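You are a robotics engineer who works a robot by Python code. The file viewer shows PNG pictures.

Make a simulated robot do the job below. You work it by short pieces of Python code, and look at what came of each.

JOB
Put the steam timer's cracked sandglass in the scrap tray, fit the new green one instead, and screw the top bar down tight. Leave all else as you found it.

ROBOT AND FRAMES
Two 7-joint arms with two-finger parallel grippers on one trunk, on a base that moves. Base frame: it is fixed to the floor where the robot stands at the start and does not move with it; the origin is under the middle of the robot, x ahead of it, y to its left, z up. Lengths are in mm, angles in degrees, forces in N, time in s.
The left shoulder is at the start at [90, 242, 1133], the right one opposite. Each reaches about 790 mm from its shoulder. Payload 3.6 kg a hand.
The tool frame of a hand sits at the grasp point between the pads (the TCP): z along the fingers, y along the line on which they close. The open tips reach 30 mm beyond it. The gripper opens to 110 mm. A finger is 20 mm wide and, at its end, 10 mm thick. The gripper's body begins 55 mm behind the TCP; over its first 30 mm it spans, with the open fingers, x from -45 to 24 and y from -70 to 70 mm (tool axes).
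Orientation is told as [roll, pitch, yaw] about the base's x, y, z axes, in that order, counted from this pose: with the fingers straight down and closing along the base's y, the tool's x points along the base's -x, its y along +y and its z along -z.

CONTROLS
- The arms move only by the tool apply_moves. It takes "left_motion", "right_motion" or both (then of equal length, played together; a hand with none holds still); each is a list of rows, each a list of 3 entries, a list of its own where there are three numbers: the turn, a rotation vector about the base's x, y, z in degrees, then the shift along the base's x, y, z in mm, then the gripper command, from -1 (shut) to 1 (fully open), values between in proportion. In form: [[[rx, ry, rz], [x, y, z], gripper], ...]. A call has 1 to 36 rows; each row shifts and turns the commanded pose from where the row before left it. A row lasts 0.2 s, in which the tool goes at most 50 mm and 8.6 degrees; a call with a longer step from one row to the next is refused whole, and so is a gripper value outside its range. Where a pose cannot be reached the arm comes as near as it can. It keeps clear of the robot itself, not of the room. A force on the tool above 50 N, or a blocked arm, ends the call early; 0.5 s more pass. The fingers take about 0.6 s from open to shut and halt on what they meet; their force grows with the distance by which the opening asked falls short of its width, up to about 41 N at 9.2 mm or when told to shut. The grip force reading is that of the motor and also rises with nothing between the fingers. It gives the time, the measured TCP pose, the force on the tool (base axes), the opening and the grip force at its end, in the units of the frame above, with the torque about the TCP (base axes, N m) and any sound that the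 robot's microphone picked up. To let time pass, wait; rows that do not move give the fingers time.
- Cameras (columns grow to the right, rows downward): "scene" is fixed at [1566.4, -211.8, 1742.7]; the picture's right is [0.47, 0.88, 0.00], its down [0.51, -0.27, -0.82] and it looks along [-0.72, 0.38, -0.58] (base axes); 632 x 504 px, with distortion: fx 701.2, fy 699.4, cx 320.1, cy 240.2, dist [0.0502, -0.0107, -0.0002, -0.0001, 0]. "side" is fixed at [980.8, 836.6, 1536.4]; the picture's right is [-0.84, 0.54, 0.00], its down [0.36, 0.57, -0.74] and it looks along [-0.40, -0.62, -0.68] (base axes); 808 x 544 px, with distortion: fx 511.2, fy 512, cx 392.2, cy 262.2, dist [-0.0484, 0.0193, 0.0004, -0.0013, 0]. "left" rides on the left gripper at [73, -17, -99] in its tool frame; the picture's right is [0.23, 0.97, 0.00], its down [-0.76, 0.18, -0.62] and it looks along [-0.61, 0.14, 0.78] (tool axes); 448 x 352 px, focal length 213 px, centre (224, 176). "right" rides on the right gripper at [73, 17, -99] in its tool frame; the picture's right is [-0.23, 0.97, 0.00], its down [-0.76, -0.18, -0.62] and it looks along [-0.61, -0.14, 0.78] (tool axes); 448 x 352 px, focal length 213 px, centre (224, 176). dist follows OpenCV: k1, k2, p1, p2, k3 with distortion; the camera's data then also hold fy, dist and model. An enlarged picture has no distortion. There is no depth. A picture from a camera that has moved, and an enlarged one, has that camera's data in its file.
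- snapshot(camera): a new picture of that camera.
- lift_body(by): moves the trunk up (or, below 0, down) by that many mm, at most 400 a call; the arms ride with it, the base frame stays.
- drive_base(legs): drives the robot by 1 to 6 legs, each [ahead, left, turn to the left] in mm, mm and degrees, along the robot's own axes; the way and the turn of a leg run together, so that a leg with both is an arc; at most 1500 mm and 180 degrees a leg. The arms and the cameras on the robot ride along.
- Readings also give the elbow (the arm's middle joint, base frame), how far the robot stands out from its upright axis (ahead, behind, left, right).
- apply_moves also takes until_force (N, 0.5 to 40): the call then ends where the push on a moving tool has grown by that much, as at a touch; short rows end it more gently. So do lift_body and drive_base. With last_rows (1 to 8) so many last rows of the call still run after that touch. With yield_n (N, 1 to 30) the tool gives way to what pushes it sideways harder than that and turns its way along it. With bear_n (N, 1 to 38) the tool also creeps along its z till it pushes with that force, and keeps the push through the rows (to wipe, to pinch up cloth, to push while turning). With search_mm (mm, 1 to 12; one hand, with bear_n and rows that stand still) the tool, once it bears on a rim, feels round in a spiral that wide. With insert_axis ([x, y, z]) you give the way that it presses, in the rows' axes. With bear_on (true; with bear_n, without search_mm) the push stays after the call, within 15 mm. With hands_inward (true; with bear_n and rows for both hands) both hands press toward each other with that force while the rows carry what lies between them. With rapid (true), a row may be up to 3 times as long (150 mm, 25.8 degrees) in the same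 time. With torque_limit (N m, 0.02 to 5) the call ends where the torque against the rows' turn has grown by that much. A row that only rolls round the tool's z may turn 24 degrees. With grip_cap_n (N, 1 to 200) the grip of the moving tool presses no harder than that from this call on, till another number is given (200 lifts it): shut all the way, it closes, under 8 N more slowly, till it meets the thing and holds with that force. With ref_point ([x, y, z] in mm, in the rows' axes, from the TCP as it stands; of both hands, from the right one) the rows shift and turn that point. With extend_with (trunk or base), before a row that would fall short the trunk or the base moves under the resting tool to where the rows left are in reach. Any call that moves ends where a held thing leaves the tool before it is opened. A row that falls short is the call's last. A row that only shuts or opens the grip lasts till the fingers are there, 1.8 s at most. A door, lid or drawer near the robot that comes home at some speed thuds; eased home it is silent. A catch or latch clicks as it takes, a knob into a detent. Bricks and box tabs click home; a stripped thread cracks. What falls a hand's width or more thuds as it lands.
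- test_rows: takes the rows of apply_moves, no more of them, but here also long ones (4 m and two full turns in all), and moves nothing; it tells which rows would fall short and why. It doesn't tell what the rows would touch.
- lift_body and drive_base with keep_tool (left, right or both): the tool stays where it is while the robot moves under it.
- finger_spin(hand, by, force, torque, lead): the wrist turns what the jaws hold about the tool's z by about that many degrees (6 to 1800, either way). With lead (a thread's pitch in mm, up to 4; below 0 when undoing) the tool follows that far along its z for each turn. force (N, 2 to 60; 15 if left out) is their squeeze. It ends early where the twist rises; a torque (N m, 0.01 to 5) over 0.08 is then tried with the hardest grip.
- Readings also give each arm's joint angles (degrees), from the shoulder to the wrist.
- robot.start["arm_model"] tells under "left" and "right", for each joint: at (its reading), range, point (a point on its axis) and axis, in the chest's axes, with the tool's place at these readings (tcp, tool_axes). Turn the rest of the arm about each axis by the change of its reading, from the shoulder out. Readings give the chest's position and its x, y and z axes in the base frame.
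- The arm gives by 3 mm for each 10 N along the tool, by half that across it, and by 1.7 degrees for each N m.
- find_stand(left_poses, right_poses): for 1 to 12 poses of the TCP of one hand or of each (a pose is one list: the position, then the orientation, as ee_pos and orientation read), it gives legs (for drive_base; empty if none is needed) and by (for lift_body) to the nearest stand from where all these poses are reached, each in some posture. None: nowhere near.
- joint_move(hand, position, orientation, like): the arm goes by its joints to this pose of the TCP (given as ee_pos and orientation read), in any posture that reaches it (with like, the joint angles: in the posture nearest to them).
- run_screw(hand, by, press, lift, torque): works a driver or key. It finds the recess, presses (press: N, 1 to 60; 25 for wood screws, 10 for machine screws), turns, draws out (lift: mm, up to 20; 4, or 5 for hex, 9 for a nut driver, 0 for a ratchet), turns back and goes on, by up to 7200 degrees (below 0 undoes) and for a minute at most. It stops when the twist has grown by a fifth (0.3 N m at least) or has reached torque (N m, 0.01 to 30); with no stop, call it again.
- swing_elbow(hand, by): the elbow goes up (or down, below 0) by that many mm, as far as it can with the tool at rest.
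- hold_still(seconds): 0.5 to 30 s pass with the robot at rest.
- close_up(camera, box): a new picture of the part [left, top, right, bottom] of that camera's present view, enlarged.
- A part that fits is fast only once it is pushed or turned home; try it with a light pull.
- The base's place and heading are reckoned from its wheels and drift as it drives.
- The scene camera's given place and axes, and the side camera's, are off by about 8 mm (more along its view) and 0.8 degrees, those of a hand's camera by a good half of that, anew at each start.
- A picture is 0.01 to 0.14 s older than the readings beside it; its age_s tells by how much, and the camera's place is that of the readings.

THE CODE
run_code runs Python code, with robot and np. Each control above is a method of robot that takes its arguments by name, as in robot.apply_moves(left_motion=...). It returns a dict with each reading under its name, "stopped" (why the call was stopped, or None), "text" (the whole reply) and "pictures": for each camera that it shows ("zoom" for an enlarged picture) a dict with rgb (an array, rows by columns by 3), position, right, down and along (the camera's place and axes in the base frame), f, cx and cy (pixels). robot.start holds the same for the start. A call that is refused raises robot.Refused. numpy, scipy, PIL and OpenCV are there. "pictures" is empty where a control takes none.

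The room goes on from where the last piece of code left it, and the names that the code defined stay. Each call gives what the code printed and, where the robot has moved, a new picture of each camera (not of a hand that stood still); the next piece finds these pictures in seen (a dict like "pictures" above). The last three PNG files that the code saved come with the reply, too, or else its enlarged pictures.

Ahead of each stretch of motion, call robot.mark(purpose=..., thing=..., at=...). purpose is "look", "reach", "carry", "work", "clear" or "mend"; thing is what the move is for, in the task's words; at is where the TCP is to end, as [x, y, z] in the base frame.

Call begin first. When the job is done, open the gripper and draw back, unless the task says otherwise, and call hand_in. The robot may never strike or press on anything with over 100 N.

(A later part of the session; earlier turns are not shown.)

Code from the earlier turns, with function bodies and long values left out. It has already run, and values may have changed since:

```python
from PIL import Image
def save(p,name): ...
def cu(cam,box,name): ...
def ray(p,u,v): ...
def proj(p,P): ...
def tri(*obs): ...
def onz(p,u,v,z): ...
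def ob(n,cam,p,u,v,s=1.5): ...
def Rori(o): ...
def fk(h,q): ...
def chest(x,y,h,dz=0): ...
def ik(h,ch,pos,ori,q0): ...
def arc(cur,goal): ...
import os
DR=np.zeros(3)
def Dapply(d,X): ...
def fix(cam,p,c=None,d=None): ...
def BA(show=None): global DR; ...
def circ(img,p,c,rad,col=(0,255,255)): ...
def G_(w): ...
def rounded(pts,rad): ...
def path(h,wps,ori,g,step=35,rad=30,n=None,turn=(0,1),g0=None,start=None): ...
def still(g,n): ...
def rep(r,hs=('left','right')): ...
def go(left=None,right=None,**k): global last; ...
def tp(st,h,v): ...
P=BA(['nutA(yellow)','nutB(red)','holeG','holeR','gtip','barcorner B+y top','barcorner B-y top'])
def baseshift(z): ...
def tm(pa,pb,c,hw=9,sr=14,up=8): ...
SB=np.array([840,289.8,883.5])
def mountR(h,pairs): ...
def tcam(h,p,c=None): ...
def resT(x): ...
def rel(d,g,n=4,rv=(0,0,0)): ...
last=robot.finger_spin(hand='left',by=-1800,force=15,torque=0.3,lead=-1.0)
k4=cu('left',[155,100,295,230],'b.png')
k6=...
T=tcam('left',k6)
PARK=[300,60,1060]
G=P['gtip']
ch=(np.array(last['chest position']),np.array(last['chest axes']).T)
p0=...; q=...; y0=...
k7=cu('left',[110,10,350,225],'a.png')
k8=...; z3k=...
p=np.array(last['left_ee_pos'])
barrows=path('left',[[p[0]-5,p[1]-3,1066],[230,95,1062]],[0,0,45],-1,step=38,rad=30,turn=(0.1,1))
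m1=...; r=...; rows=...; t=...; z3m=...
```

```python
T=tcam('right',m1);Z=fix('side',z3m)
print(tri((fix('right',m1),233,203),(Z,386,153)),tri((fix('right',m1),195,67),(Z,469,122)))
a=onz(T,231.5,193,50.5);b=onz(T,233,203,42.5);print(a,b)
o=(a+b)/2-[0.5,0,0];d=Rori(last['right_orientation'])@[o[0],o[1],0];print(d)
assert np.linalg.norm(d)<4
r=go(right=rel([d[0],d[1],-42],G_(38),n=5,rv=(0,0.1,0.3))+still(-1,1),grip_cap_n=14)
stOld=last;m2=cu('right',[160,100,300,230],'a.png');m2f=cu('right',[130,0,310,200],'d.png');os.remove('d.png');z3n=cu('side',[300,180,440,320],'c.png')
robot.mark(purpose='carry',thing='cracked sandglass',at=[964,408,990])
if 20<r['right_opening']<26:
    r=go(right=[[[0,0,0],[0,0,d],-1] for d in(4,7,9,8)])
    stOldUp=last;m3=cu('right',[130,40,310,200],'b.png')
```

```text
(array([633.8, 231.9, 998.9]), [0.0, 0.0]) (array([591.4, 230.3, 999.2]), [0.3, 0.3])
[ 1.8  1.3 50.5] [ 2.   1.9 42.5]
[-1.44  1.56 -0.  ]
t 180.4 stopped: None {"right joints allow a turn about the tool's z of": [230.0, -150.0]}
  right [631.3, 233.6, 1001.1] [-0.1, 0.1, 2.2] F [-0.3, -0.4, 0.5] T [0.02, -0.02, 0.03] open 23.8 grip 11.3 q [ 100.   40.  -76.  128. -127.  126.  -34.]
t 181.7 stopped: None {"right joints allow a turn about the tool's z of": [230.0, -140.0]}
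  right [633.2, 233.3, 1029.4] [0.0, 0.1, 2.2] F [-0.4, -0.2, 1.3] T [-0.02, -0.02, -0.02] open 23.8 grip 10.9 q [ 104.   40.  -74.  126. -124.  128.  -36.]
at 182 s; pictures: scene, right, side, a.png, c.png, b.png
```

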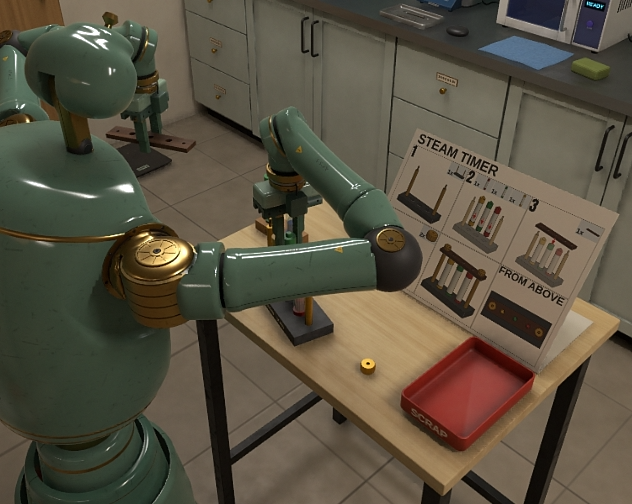

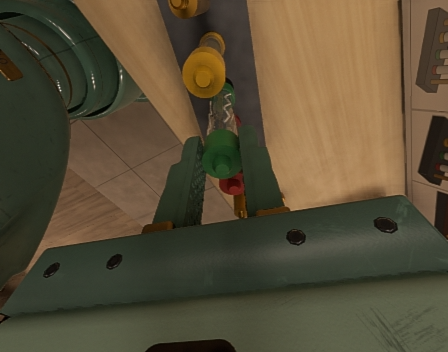

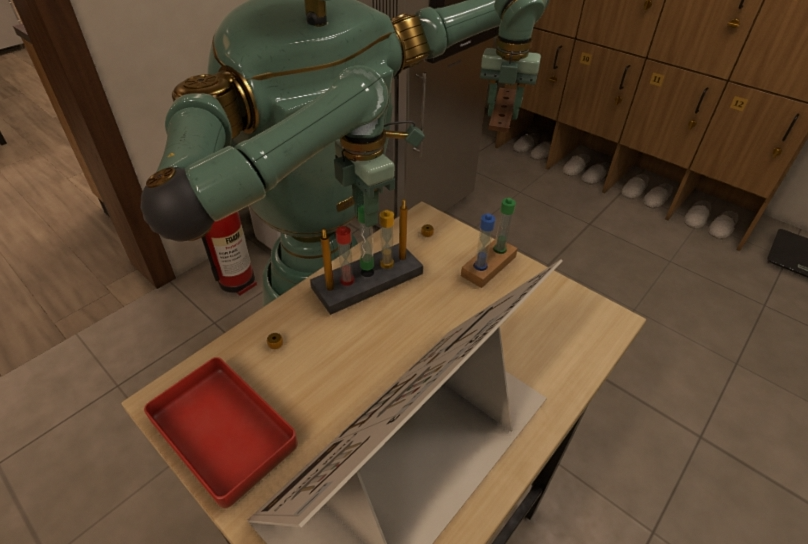

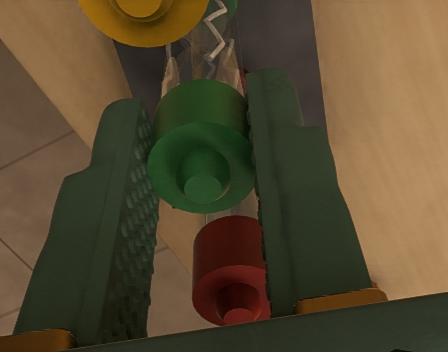

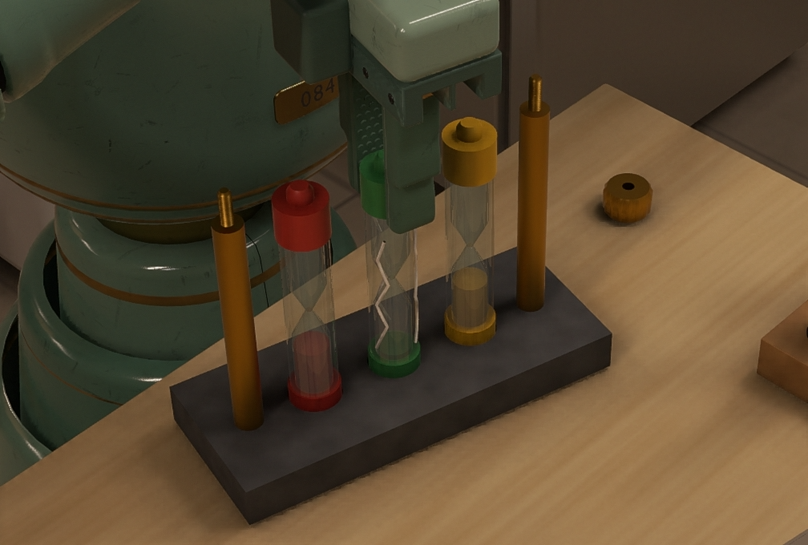

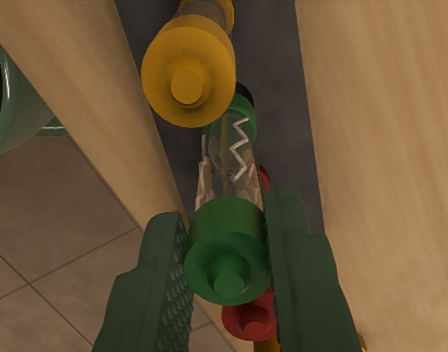

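```python
m3b=cu('right',[190,60,260,120],'d.png');z3o=cu('side',[330,215,410,295],'d.png');os.remove('d.png')
print('tray centre',Dapply(DR,[984.4,386.8,853]))
p=np.array(last['right_ee_pos'])
rows=path('right',[[p[0]-2,p[1]+85,1060],[964,408,1062],[964,408,1002]],[0,0,10],-1,step=36,rad=40,turn=(0.2,1))
t=robot.test_rows(right_motion=rows)['text'];print(len(rows),t)
if 'every row' in t:
    r=go(right=rows)
    if r['stopped'] is None:
        r=go(right=[[[0,0,0],[0,0,-2.5],-1]]*9,until_force=3)
    m4=cu('right',[130,40,310,200],'b.png');t3=cu('side',[120,300,320,520],'a.png');z3p=cu('side',[330,215,410,295],'c.png')
```

```text
tray centre [964.74 405.97 853.  ]
16 every row is in reach
t 185.3 stopped: None {"right joints allow a turn about the tool's z of": [290.0, -60.0]}
  right [965.2, 407.4, 1001.9] [0.2, 0.1, 10.2] F [-0.4, 0.0, 0.3] T [-0.01, 0.01, -0.02] open 23.8 grip 11.0 q [ 115.   77.  -96.   90. -128.  121. -114.]
t 186.9 stopped: stopped in row 6 (right hand): the force on the tool changed by as much as was asked; the commanded pose now lies on the row's line, as far along as the tool got {"right joints allow a turn about the tool's z of": [290.0, -60.0], 'stopped in row 6 (right hand)': "the force on the tool changed by as much as was asked; the commanded pose now lies on the row's line, as far along as the tool got"}
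  right [964.0, 407.6, 993.5] [0.2, 0.1, 10.2] F [0.3, -0.1, 0.5] T [0.03, 0.02, 0.0] open 23.8 grip 11.1 q [ 114.   77.  -96.   90. -127.  119. -113.]
at 187 s; pictures: scene, right, side, b.png, a.png, c.png
```

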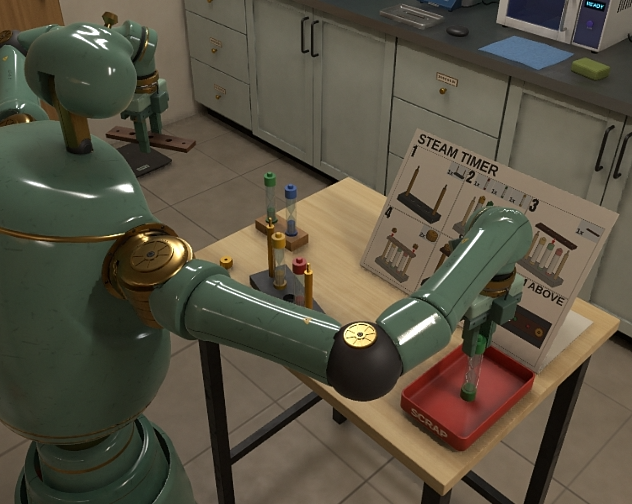

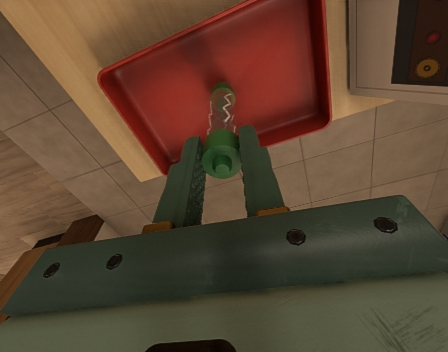

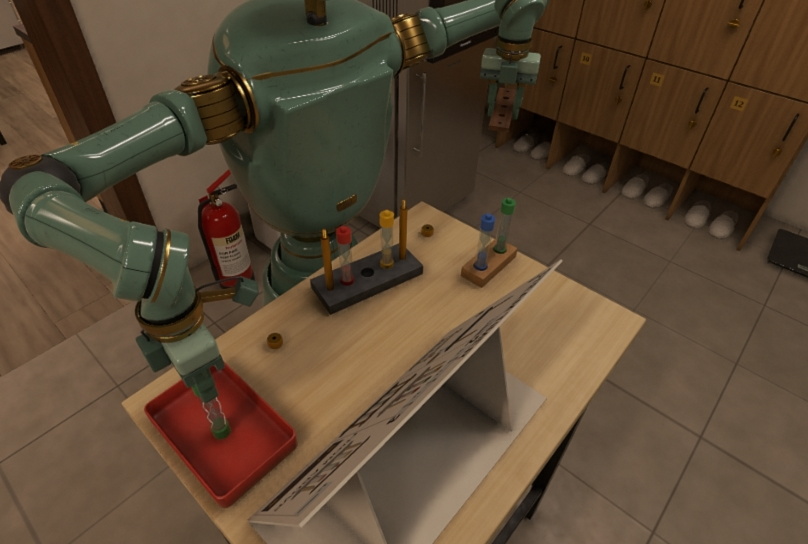

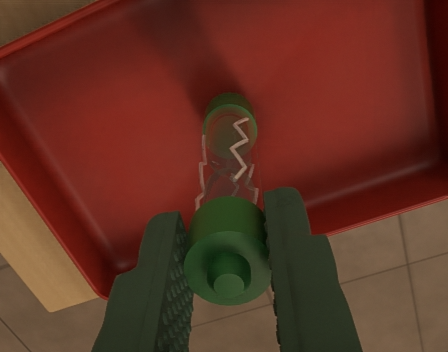

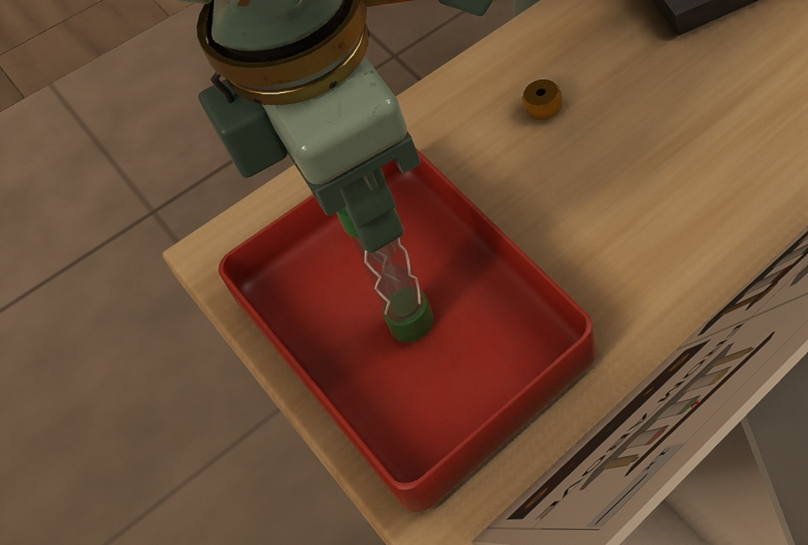

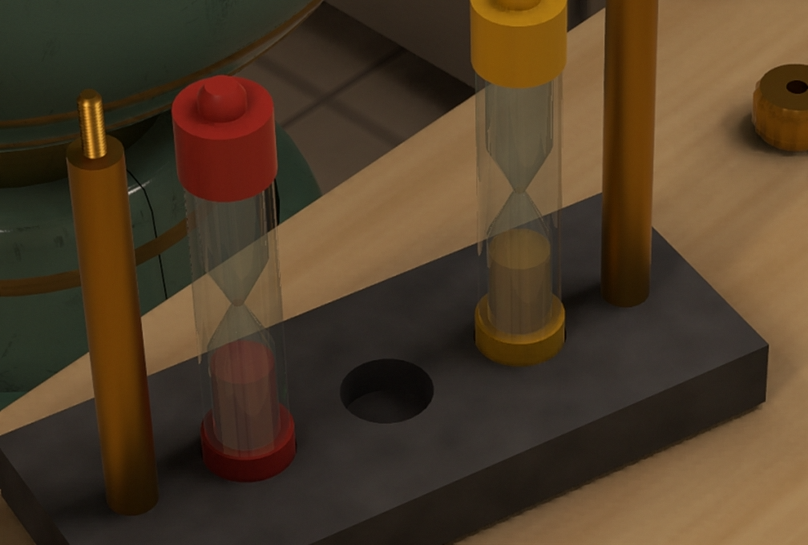

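```python
G=P['gtip'].copy();p=np.array(last['right_ee_pos'])
rows=path('right',[[p[0],p[1],1080],[G[0]+25,G[1]+4,1075],[G[0],G[1],1039]],[0,0,2],G_(40),step=40,rad=35)
q=last['right_joint angles'];pp=p.copy()
for rw in rows:
    pp=pp+rw[1];q,e,el=ik('right',ch,pp,[0,0,5],q)
print(el,np.round([x[1] for x in rows[:4]]))
t=robot.test_rows(right_motion=rows)['text'];print(len(rows),t)
if 'every row' in t:
    robot.mark(purpose='clear',thing='cracked sandglass',at=[964,408,993])
    r=go(right=still(G_(30),1)+still(G_(40),1))
    robot.mark(purpose='reach',thing='new green sandglass',at=[float(G[0]),float(G[1]),997])
    r=go(right=rows);print(r['right_elbow'])
    m5=cu('right',[130,40,310,200],'b.png');g8=cu('side',[455,150,565,270],'a.png')
```

```text
[ 654.38  244.94 1173.52] [[  0.   0.  13.]
 [  0.   0.  28.]
 [ -8.  -1.  36.]
 [-35.  -6.   9.]]
20 every row is in reach
t 187.4 stopped: None {'left_mean force': [-0.05, 0.18, -0.4], 'right_mean force': [-0.02, -0.05, 0.38], "right joints allow a turn about the tool's z of": [290.0, -60.0]}
  right [963.5, 407.6, 993.6] [0.2, 0.1, 10.2] F [-0.9, 0.0, 0.1] T [0.02, -0.01, -0.01] open 40.3 grip 0.1 q [ 114.   77.  -96.   90. -127.  119. -113.]
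t 191.9 stopped: None {"right joints allow a turn about the tool's z of": [240.0, -120.0]}
  right [377.7, 304.4, 1038.6] [0.0, -0.3, 1.9] F [0.0, 0.2, -0.2] T [-0.03, 0.0, 0.0] open 40.3 grip 0.1 q [ 109.   -9.  -81.   60. -131.  125.  -52.]
[655.1, 244.9, 1176.2]
at 192 s; pictures: scene, right, side, b.png, a.png
```

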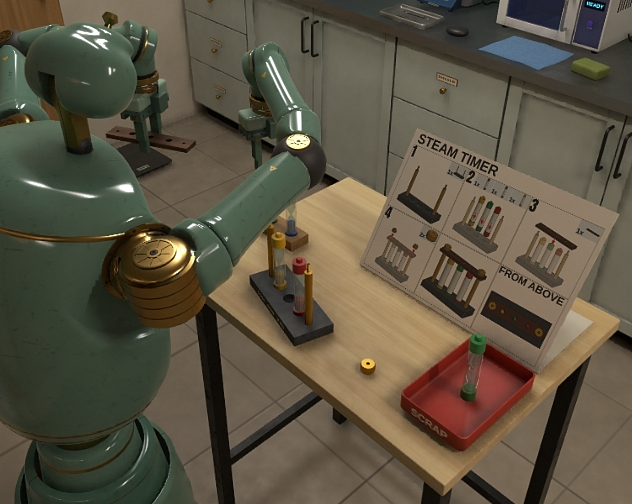

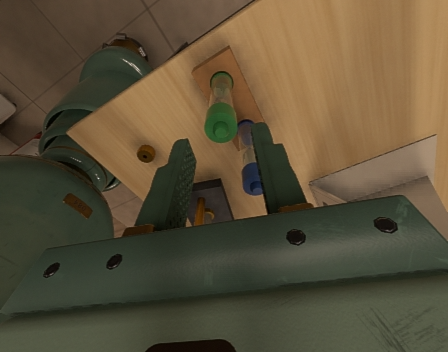

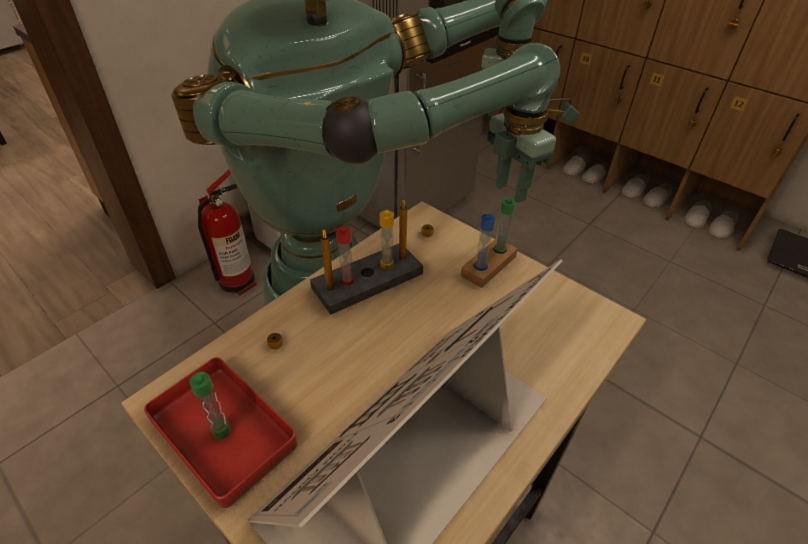

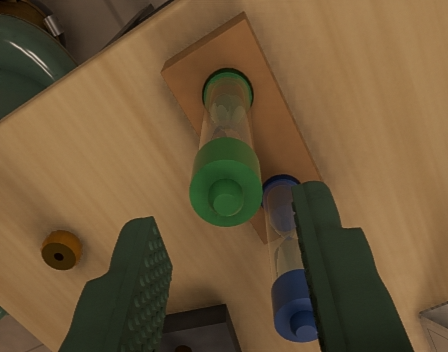

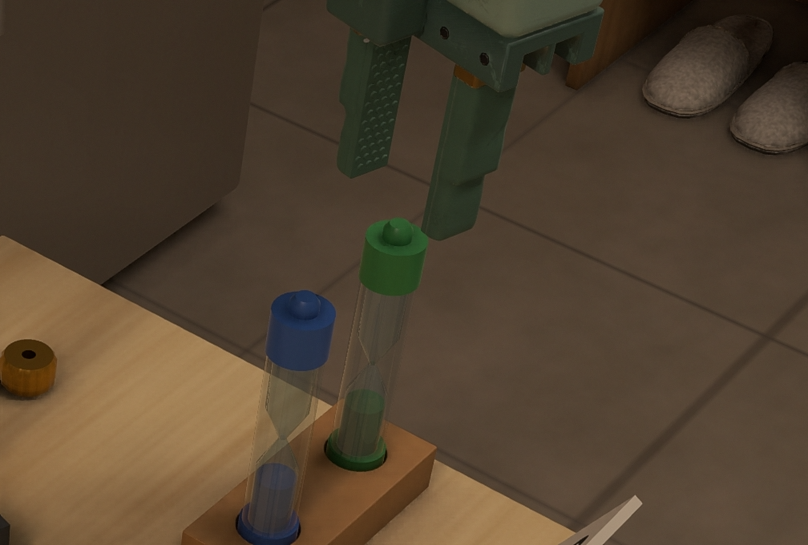

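```python
T=tcam('right',m5)
a=onz(T,226,191,49.5);b=onz(T,226,199.5,41.5);print(a,b)
o=(a+b)/2-[0.5,0,0];d=Rori(last['right_orientation'])@[o[0],o[1],0];print(d)
assert np.linalg.norm(d)<6
r=go(right=rel([d[0],d[1],-41],G_(38),n=5,rv=(0,0.25,0.2))+still(-1,1),grip_cap_n=14);print(r['right_elbow'])
stNew=last;m6=cu('right',[160,100,300,230],'a.png')
robot.mark(purpose='carry',thing='new green sandglass',at=[632,233,1001])
if 20<r['right_opening']<26:
    r=go(right=[[[0,0,0],[0,0,d],-1] for d in(4,8,11,11)])
    stNewUp=last;m7=cu('right',[130,40,310,200],'b.png');m7b=cu('right',[190,60,260,120],'c.png')
    Image.fromarray(np.hstack([m3b['rgb'],m7b['rgb']]).astype(np.uint8)).save('c.png')
```

```text
[ 3.4 -0.2 49.5] [ 4.3  0.1 41.5]
[-3.35 -0.16 -0.02]
t 194.7 stopped: None {"right joints allow a turn about the tool's z of": [230.0, -130.0]}
  right [372.3, 303.2, 998.6] [0.0, -0.2, 1.8] F [0.7, 0.5, 1.8] T [0.01, -0.05, 0.01] open 24.0 grip 11.1 q [ 104.   -9.  -81.   61. -135.  122.  -50.]
[653.7, 247.7, 1147.7]
t 195.8 stopped: None {"right joints allow a turn about the tool's z of": [240.0, -120.0]}
  right [372.5, 303.0, 1031.6] [0.0, -0.3, 1.8] F [0.2, 0.1, -0.9] T [0.01, 0.01, 0.03] open 24.0 grip 11.6 q [ 108.  -10.  -81.   59. -133.  125.  -52.]
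at 196 s; pictures: scene, right, side, a.png, b.png, c.png
```

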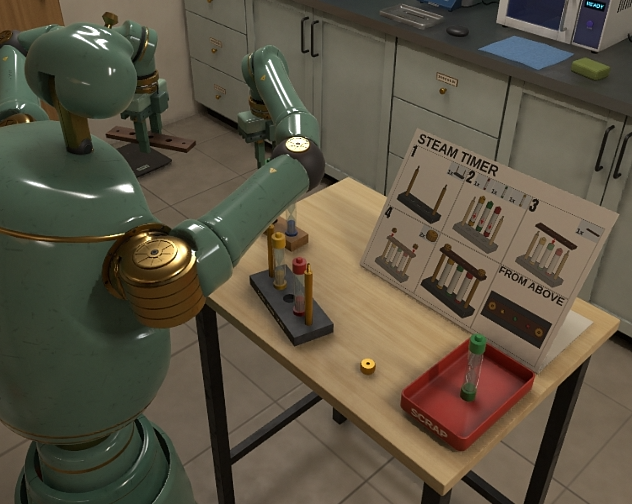

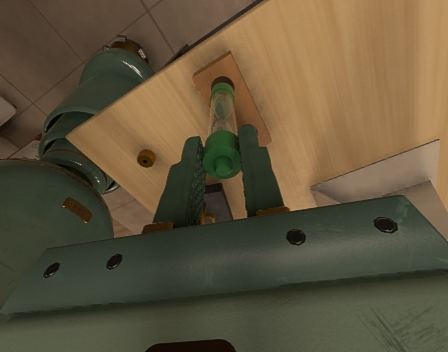

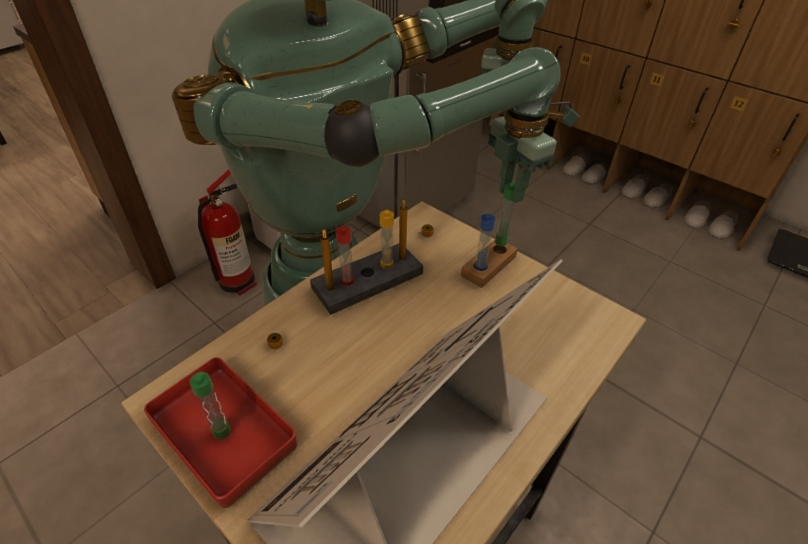

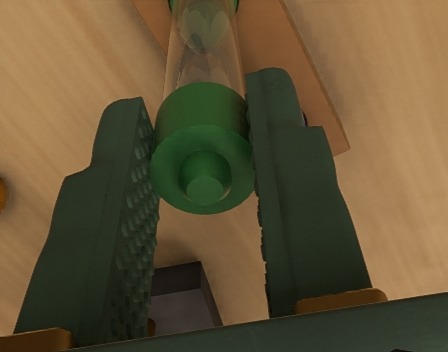

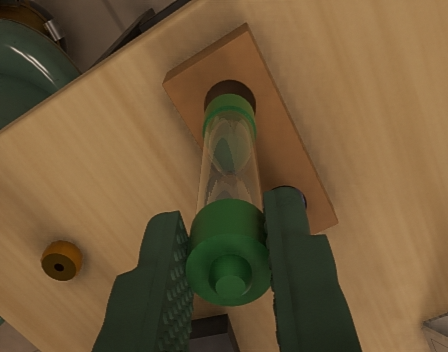

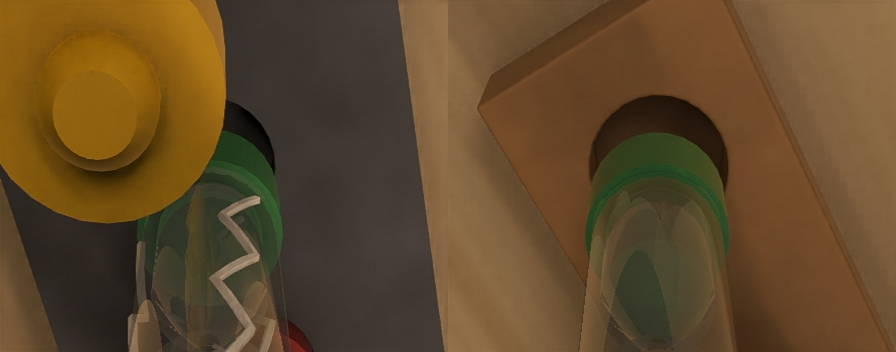

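```python
rows=path('right',[[435,264,1050],[630,296,1050],[632.5,233.3,1029.4]],[0,0.1,2.2],-1,step=28,rad=30)
print(np.round(np.cumsum([x[1] for x in rows],0)+last['right_ee_pos']))
t=robot.test_rows(right_motion=rows)['text'];print(len(rows),t)
if 'every row' in t:
    r=go(right=rows)
    m8=cu('right',[130,40,310,200],'b.png');m8b=cu('right',[190,60,260,120],'c.png')
    Image.fromarray(np.hstack([m3b['rgb'],m8b['rgb']]).astype(np.uint8)).save('c.png')
    z3q=cu('side',[330,215,410,295],'a.png')
    Image.fromarray(np.hstack([z3o['rgb'][230:470,270:510],z3q['rgb'][230:470,270:510]]).astype(np.uint8)).resize((960,480),Image.LANCZOS).save('a.png')
    print('yellow cap shift',tm(m3,m8,(188,80),hw=50,sr=14,up=4))
```

```text
[[ 380.  298. 1034.]
 [ 397.  288. 1039.]
 [ 419.  275. 1045.]
 [ 444.  268. 1049.]
 [ 470.  270. 1050.]
 [ 496.  274. 1050.]
 [ 523.  278. 1050.]
 [ 549.  283. 1050.]
 [ 575.  287. 1050.]
 [ 601.  291. 1050.]
 [ 625.  285. 1047.]
 [ 631.  261. 1039.]
 [ 632.  242. 1032.]
 [ 632.  233. 1029.]]
14 every row is in reach
t 199.1 stopped: None {"right joints allow a turn about the tool's z of": [230.0, -140.0]}
  right [633.5, 233.9, 1029.3] [-0.1, 0.4, 2.3] F [0.0, 0.7, 0.0] T [-0.02, -0.01, -0.03] open 24.0 grip 12.0 q [ 101.   39.  -71.  126. -128.  132.  -38.]
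yellow cap shift (array([-3.25, -2.  ]), 0.97)
at 199 s; pictures: scene, right, side, b.png, c.png, a.png
```

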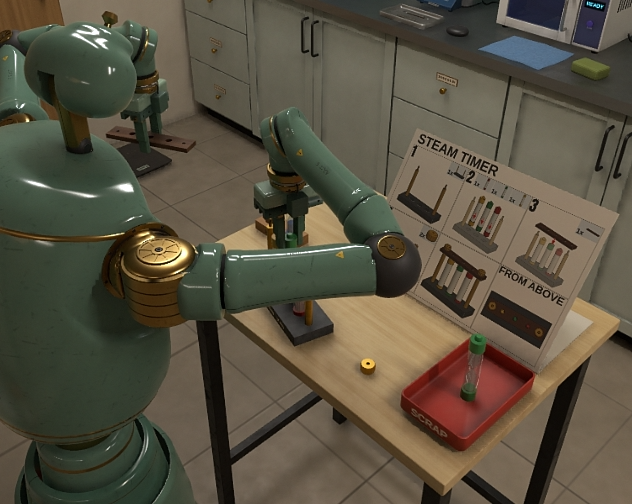

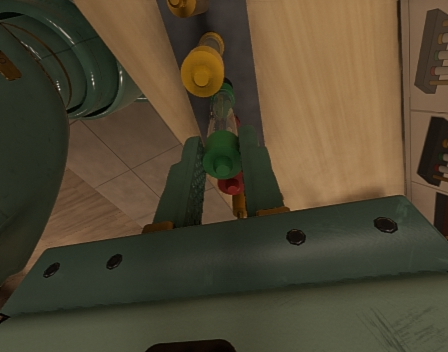

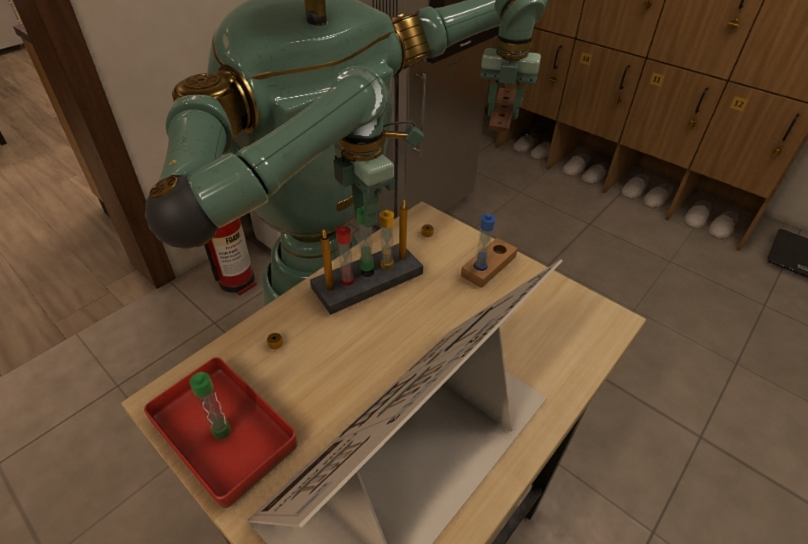

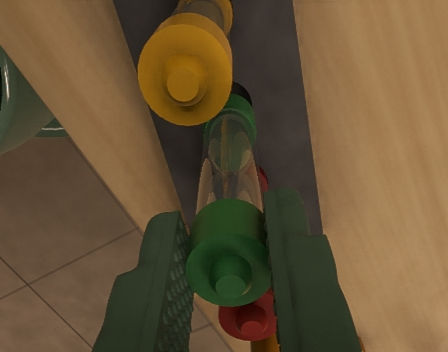

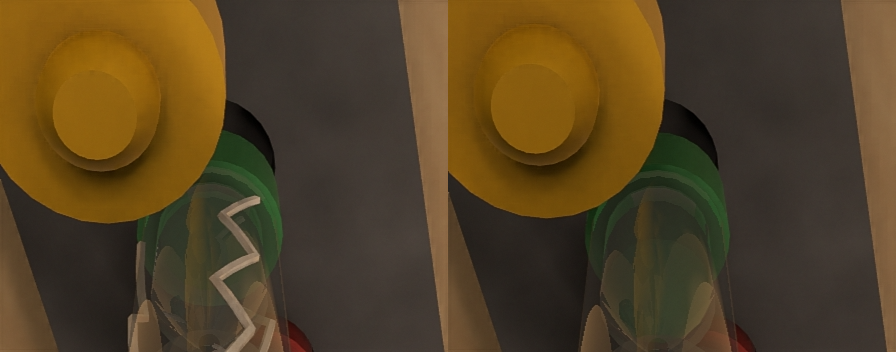

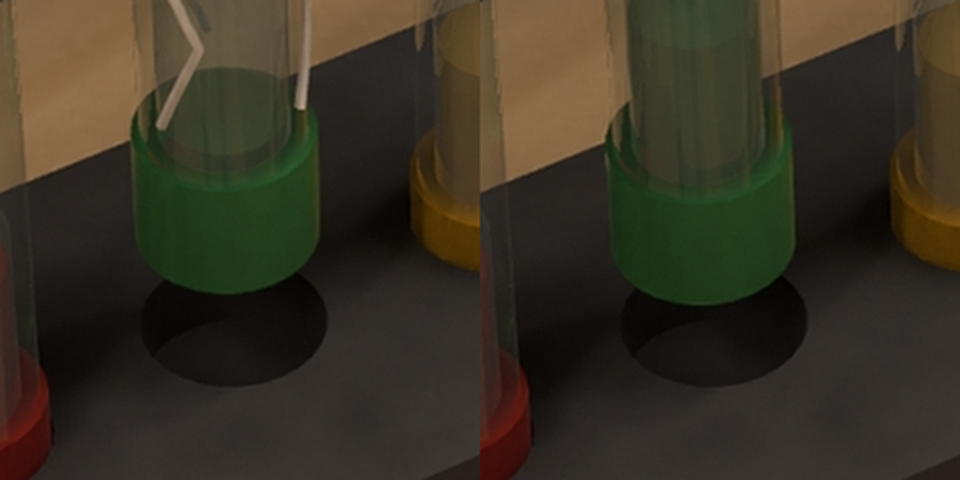

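```python
def jac(p,X): return np.array([proj(p,np.array(X)+e)-proj(p,X) for e in np.eye(3)]).T
X=np.array([633,232,892.])
J=np.vstack([jac(fix('side',z3q),X),jac(fix('right',m8b),X)])
dd,res_,_,_=np.linalg.lstsq(J,np.array([-2.25,5.5,5,3.]),rcond=None);print(dd,res_,J)
Z=fix('side',z3q);print('socket',onz(Z,270+234/2,230+321/2,874.3),'old foot',onz(Z,270+228/2,230+230/2,892.3))
r=go(right=rel([-dd[0],-dd[1],-13],-1,n=3))
z3r=cu('side',[330,215,410,295],'a.png');m9b=cu('right',[190,60,260,120],'c.png')
Image.fromarray(z3r['rgb'][230:470,270:510].astype(np.uint8)).resize((720,720),Image.LANCZOS).save('a.png')
r=go(right=[[[0,0,0],[0,0,-2],-1]]*10,until_force=3)
z3s=cu('side',[300,180,440,320],'b.png')
```

```text
[ 1.03  0.7  -1.03] [0.08] [[-3.26  1.72 -0.11]
 [ 1.24  2.17 -2.7 ]
 [ 1.09  5.37 -0.04]
 [ 5.52 -1.08  1.71]]
socket [634.4 232.7 874.3] old foot [635.1 233.4 892.3]
t 200.0 stopped: None {"right joints allow a turn about the tool's z of": [230.0, -140.0]}
  right [630.8, 234.0, 1016.7] [-0.1, 0.3, 2.3] F [-0.4, 0.2, -1.0] T [-0.02, 0.02, 0.01] open 24.0 grip 11.6 q [  99.   39.  -72.  127. -129.  131.  -37.]
t 202.3 stopped: stopped in row 9 (right hand): the force on the tool changed by as much as was asked; the commanded pose now lies on the row's line, as far along as the tool got {"right joints allow a turn about the tool's z of": [230.0, -150.0], 'stopped in row 9 (right hand)': "the force on the tool changed by as much as was asked; the commanded pose now lies on the row's line, as far along as the tool got"}
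  right [631.9, 233.0, 1002.5] [-0.1, 0.4, 2.4] F [-0.5, 0.7, 0.2] T [0.07, 0.04, -0.02] open 24.0 grip 12.3 q [  96.   39.  -72.  128. -131.  131.  -37.]
at 202 s; pictures: scene, right, side, c.png, a.png, b.png
```

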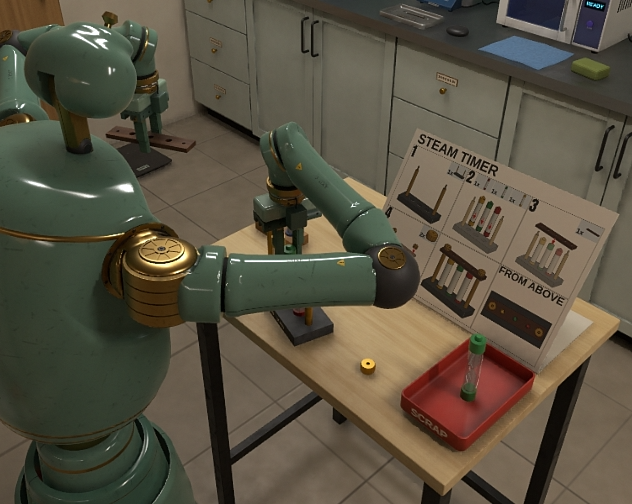

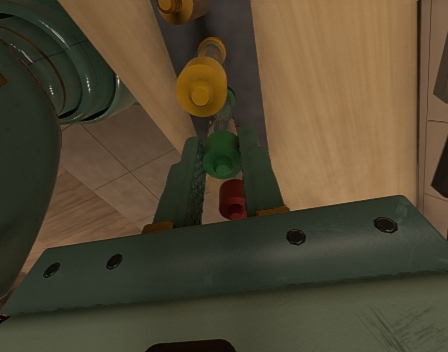

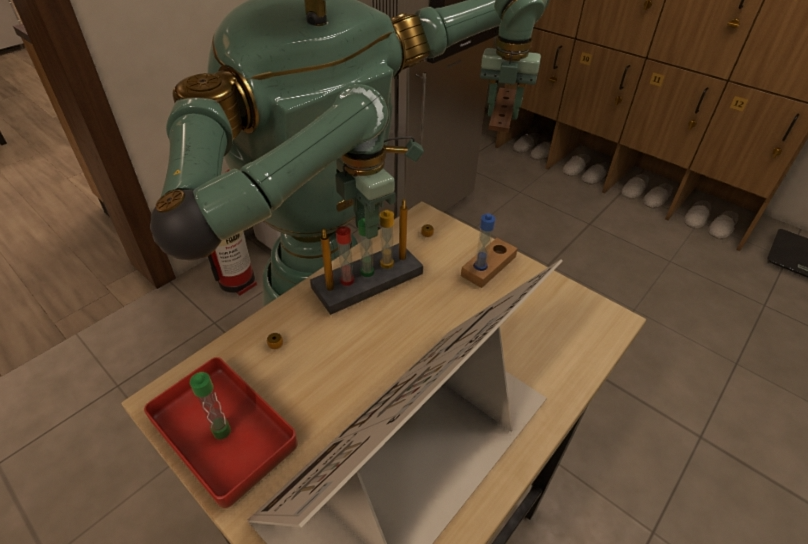

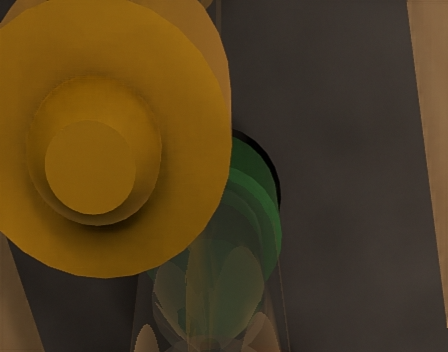

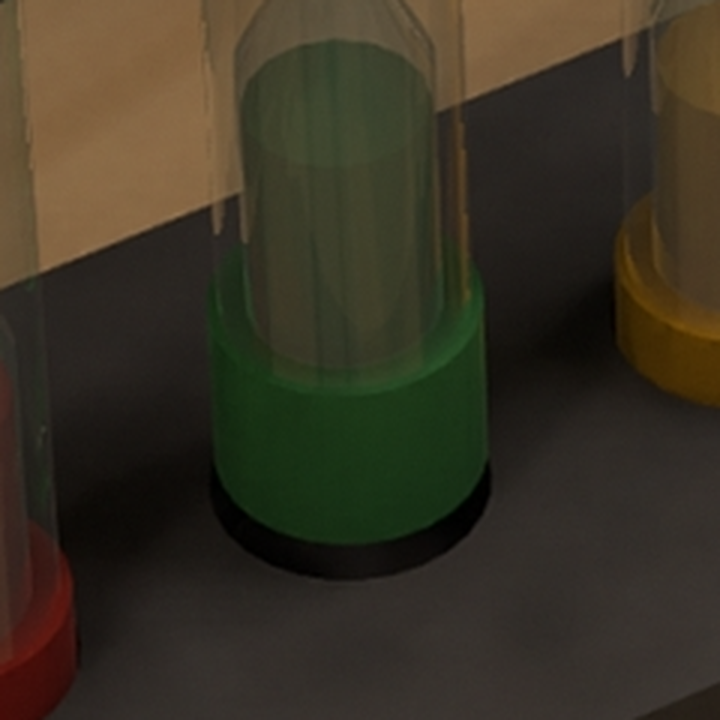

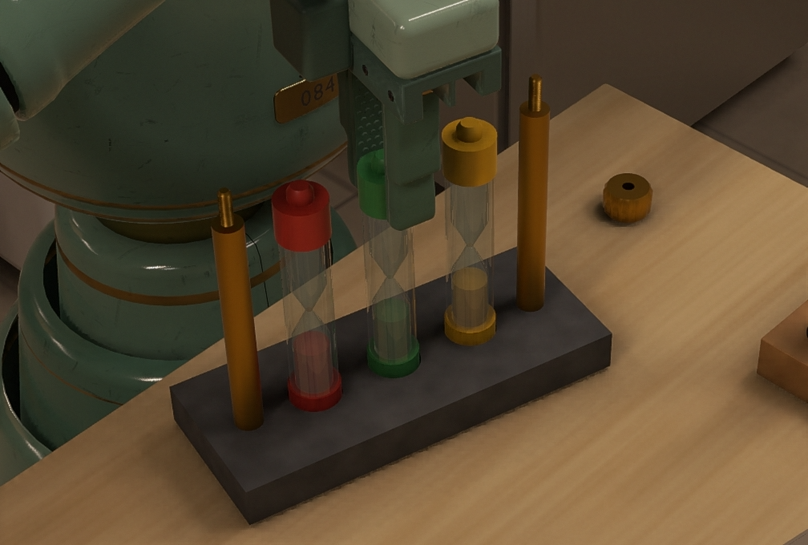

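```python
p=np.array(last['right_ee_pos']);print(last['right_elbow'])
rows=path('right',[[p[0],p[1],1075],[SB[0],SB[1],1065],[SB[0],SB[1],912]],[0,0,75],G_(40),step=36,rad=38,turn=(0.1,0.8))
t=robot.test_rows(right_motion=rows)['text'];print(len(rows),t);print(np.round(np.cumsum([x[1] for x in rows],0)+p))
assert 'every row' in t
robot.mark(purpose='clear',thing='new green sandglass',at=[840,290,912])
r=go(right=still(G_(30),1)+still(G_(40),1)+rows)
assert r['stopped'] is None
m10=cu('right',[160,90,300,220],'d.png');z3t=cu('side',[300,180,440,320],'d.png');os.remove('d.png')
print([tm(z3m,z3t,c,hw=14,sr=6)[0] for c in((225,205),(300,192),(386,160),(469,129),(535,92))])
robot.mark(purpose='carry',thing='top bar',at=[634,232,1011])
back=[[(-np.array(a)).tolist(),(-np.array(b_)).tolist(),g] for a,b_,g in barrows[::-1]]
t=robot.test_rows(left_motion=back)['text'];print(t)
assert 'every row' in t
r=go(left=back)
k9=cu('left',[110,10,350,225],'b.png');z3u=cu('side',[300,170,440,310],'c.png')
print('bar',[tm(z3k,z3u,c,hw=14,sr=8) for c in((217,181),(293,155),(468,93),(536,69))])
print('posts',[tm(z3k,z3u,c,hw=14,sr=8) for c in((228,262),(535,145))])
```

```text
[911.4, 265.7, 1115.8]
15 every row is in reach
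[[ 632.  233. 1013.]
 [ 632.  233. 1037.]
 [ 641.  236. 1066.]
 [ 670.  243. 1073.]
 [ 700.  252. 1072.]
 [ 730.  260. 1070.]
 [ 760.  268. 1069.]
 [ 790.  276. 1067.]
 [ 820.  284. 1063.]
 [ 839.  289. 1040.]
 [ 840.  290. 1009.]
 [ 840.  290.  978.]
 [ 840.  290.  946.]
 [ 840.  290.  923.]
 [ 840.  290.  912.]]
t 206.4 stopped: None {"right joints allow a turn about the tool's z of": [310.0, -30.0]}
  right [840.1, 288.7, 912.1] [-0.2, -0.1, 75.2] F [-0.7, -0.7, -0.8] T [0.0, 0.0, 0.0] open 39.9 grip 0.0 q [  99.   80.  -94.  127. -126.  104. -136.]
[array([-0.12, -0.12]), array([-0.25,  0.25]), array([-0.5 , -0.62]), array([0., 0.]), array([0., 0.])]
every row is in reach
t 209.6 stopped: None {"left joints allow a turn about the tool's z of": [240.0, -170.0]}
  left [634.4, 230.6, 1043.0] [0.2, -0.4, 2.2] F [-0.3, 0.1, -0.5] T [0.02, 0.02, -0.02] open 39.6 grip 24.9 q [ 118.  -12.  -87.   82.  142. -111.   28.]
bar [(array([-2.62, -1.75]), 0.92), (array([-2.25, -1.5 ]), 0.87), (array([-2.5 , -0.75]), 0.99), (array([-2.38, -0.38]), 0.99)]
posts [(array([0.  , 0.12]), 0.9), (array([0., 0.]), 1.0)]
at 210 s; pictures: scene, right, left, side, b.png, c.png
```

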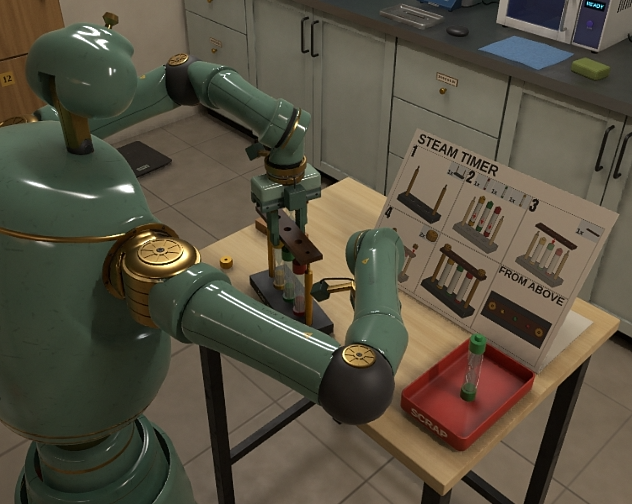

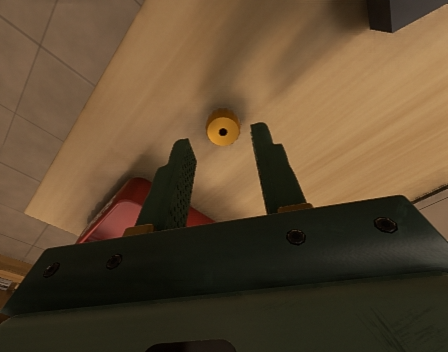

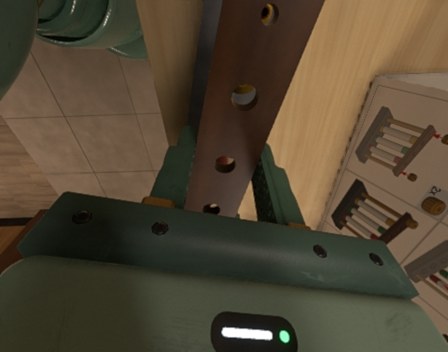

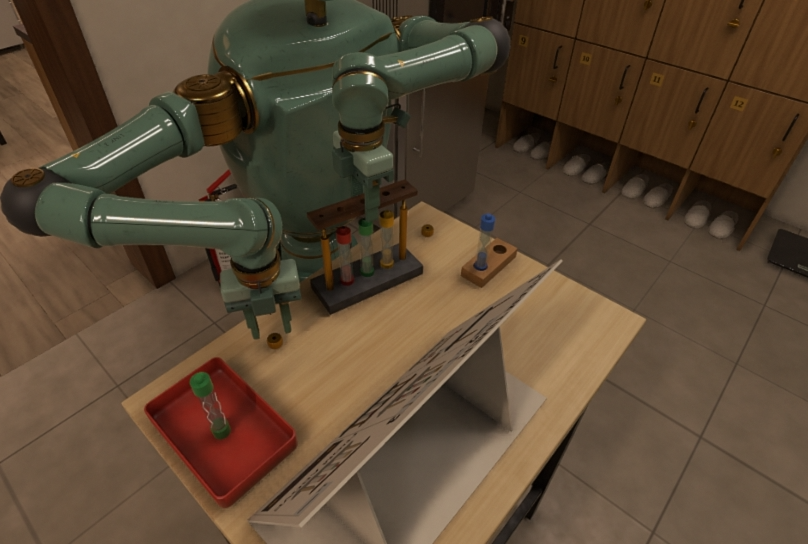

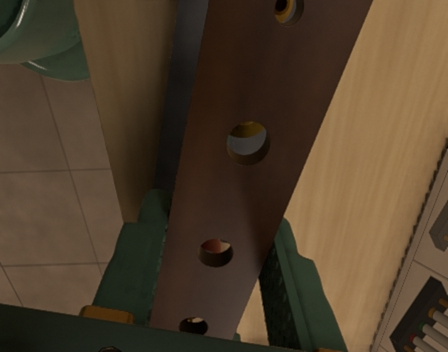

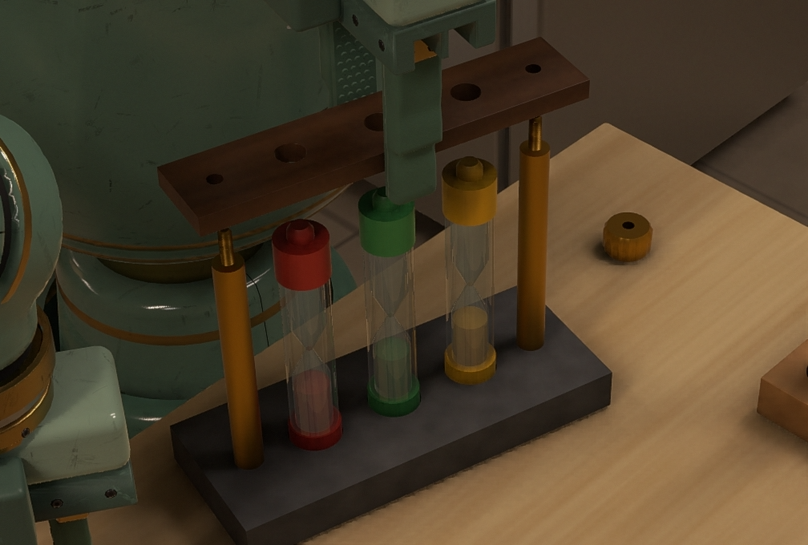

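```python
s1=cu('scene',[245,195,335,285],'a.png');s2=cu('side',[305,175,425,255],'b.png')
print(tm(k8,k9,(166,100),hw=14,sr=6),tm(k8,k9,(88,100),hw=14,sr=6),tm(k8,k9,(430,285),hw=10,sr=6),tm(k8,k9,(65,175),hw=14,sr=6))
print(k8['position'],k9['position'],k7['position'])
```

```text
(array([2.62, 5.88]), 0.95) (array([ 0.62, -6.  ]), 0.87) (array([ 2.  , -0.88]), 1.0) (array([ 0.75, -1.12]), 0.97)
[ 560.5  211.9 1142.6] [ 560.6  211.  1140.9] [ 560.5  211.7 1108.9]
at 210 s; pictures: a.png, b.png
```

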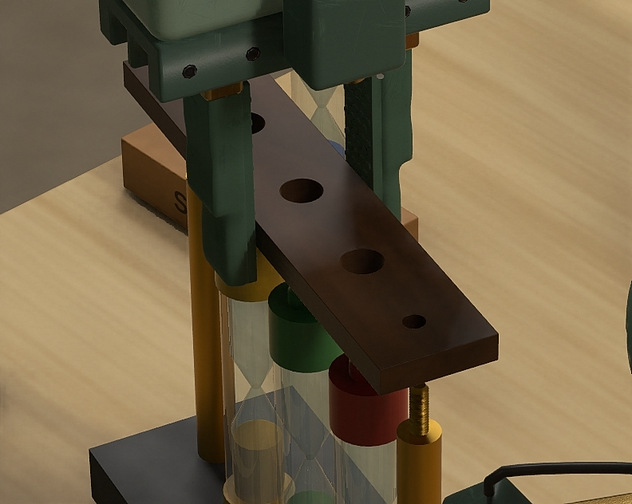

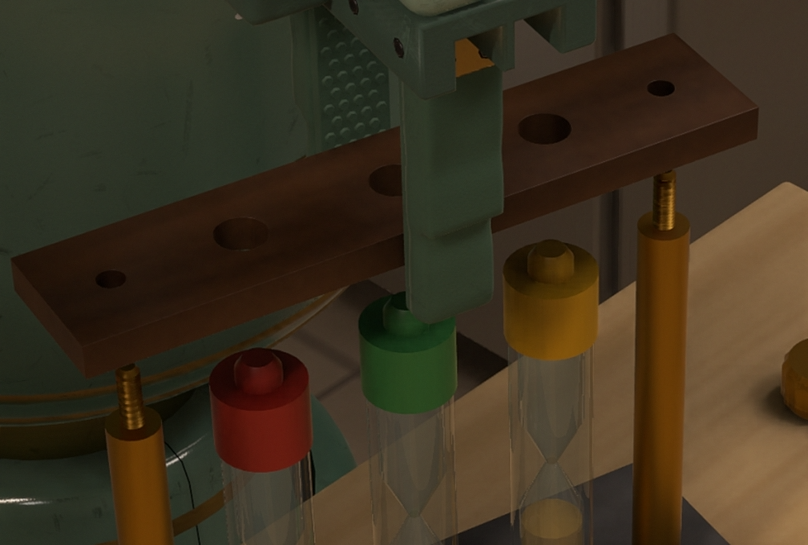

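```python
A_=fix('scene',s1);B_=fix('side',s2)
hB=tri((A_,414,321.5),(B_,110.5,279));pB=tri((A_,419.5,431),(B_,133.5,424));print(hB,pB)
print('holeR',tri((A_,362,261.5),(B_,241.5,234)),'holeG',onz(A_,301.5,190.5,hB[0][2]-.5))
print('A hole',onz(B_,660.5,88,hB[0][2]-1),'post A',onz(B_,664,226,pB[0][2]))
```

```text
(array([ 713.1,  233.4, 1036.7]), [0.2, 0.2]) (array([712.2, 235.7, 993.2]), [0.1, 0.1])
holeR (array([ 678. ,  232.2, 1036.3]), [0.2, 0.2]) holeG [ 635.4  230.8 1036.2]
A hole [ 557.1  227.9 1035.7] post A [556.6 230.2 993.2]
at 210 s; pictures: none, as the robot has not moved
```

```python
r=go(left=rel([-0.7,2.0,-9],-1,n=2,rv=(-0.1,0.4,0)))
s1b=cu('scene',[245,195,335,285],'a.png');s2b=cu('side',[305,175,425,255],'b.png')
def trk(pa,pb,c,hw=18,sr=45):
    ci=(int(round(c[0])),int(round(c[1])));d,v=tm(pa,pb,ci,hw=hw,sr=sr,up=4);return np.array(c)+d
hB2=tri((A_,*trk(s1,s1b,(414,321.5))),(B_,*trk(s2,s2b,(110.5,279))));print(hB2,pB)
hR2=tri((A_,*trk(s1,s1b,(362,261.5),25)),(B_,*trk(s2,s2b,(241.5,234),32)));print(hR2)
print(onz(B_,*trk(s2,s2b,(660.5,88)),hB2[0][2]))
```

```text
t 210.3 stopped: None {"left joints allow a turn about the tool's z of": [230.0, -170.0]}
  left [633.2, 233.0, 1034.4] [0.4, 0.0, 2.2] F [-0.5, 0.7, -0.7] T [-0.02, -0.01, -0.02] open 39.6 grip 25.5 q [ 117.  -12.  -88.   82.  141. -110.   28.]
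(array([ 711.8,  235.9, 1026.8]), [0.2, 0.2]) (array([712.2, 235.7, 993.2]), [0.1, 0.1])
(array([ 676.7,  234.6, 1026.8]), [0.2, 0.2])
[ 555.6  230.1 1026.8]
at 210 s; pictures: scene, left, side, a.png, b.png
```

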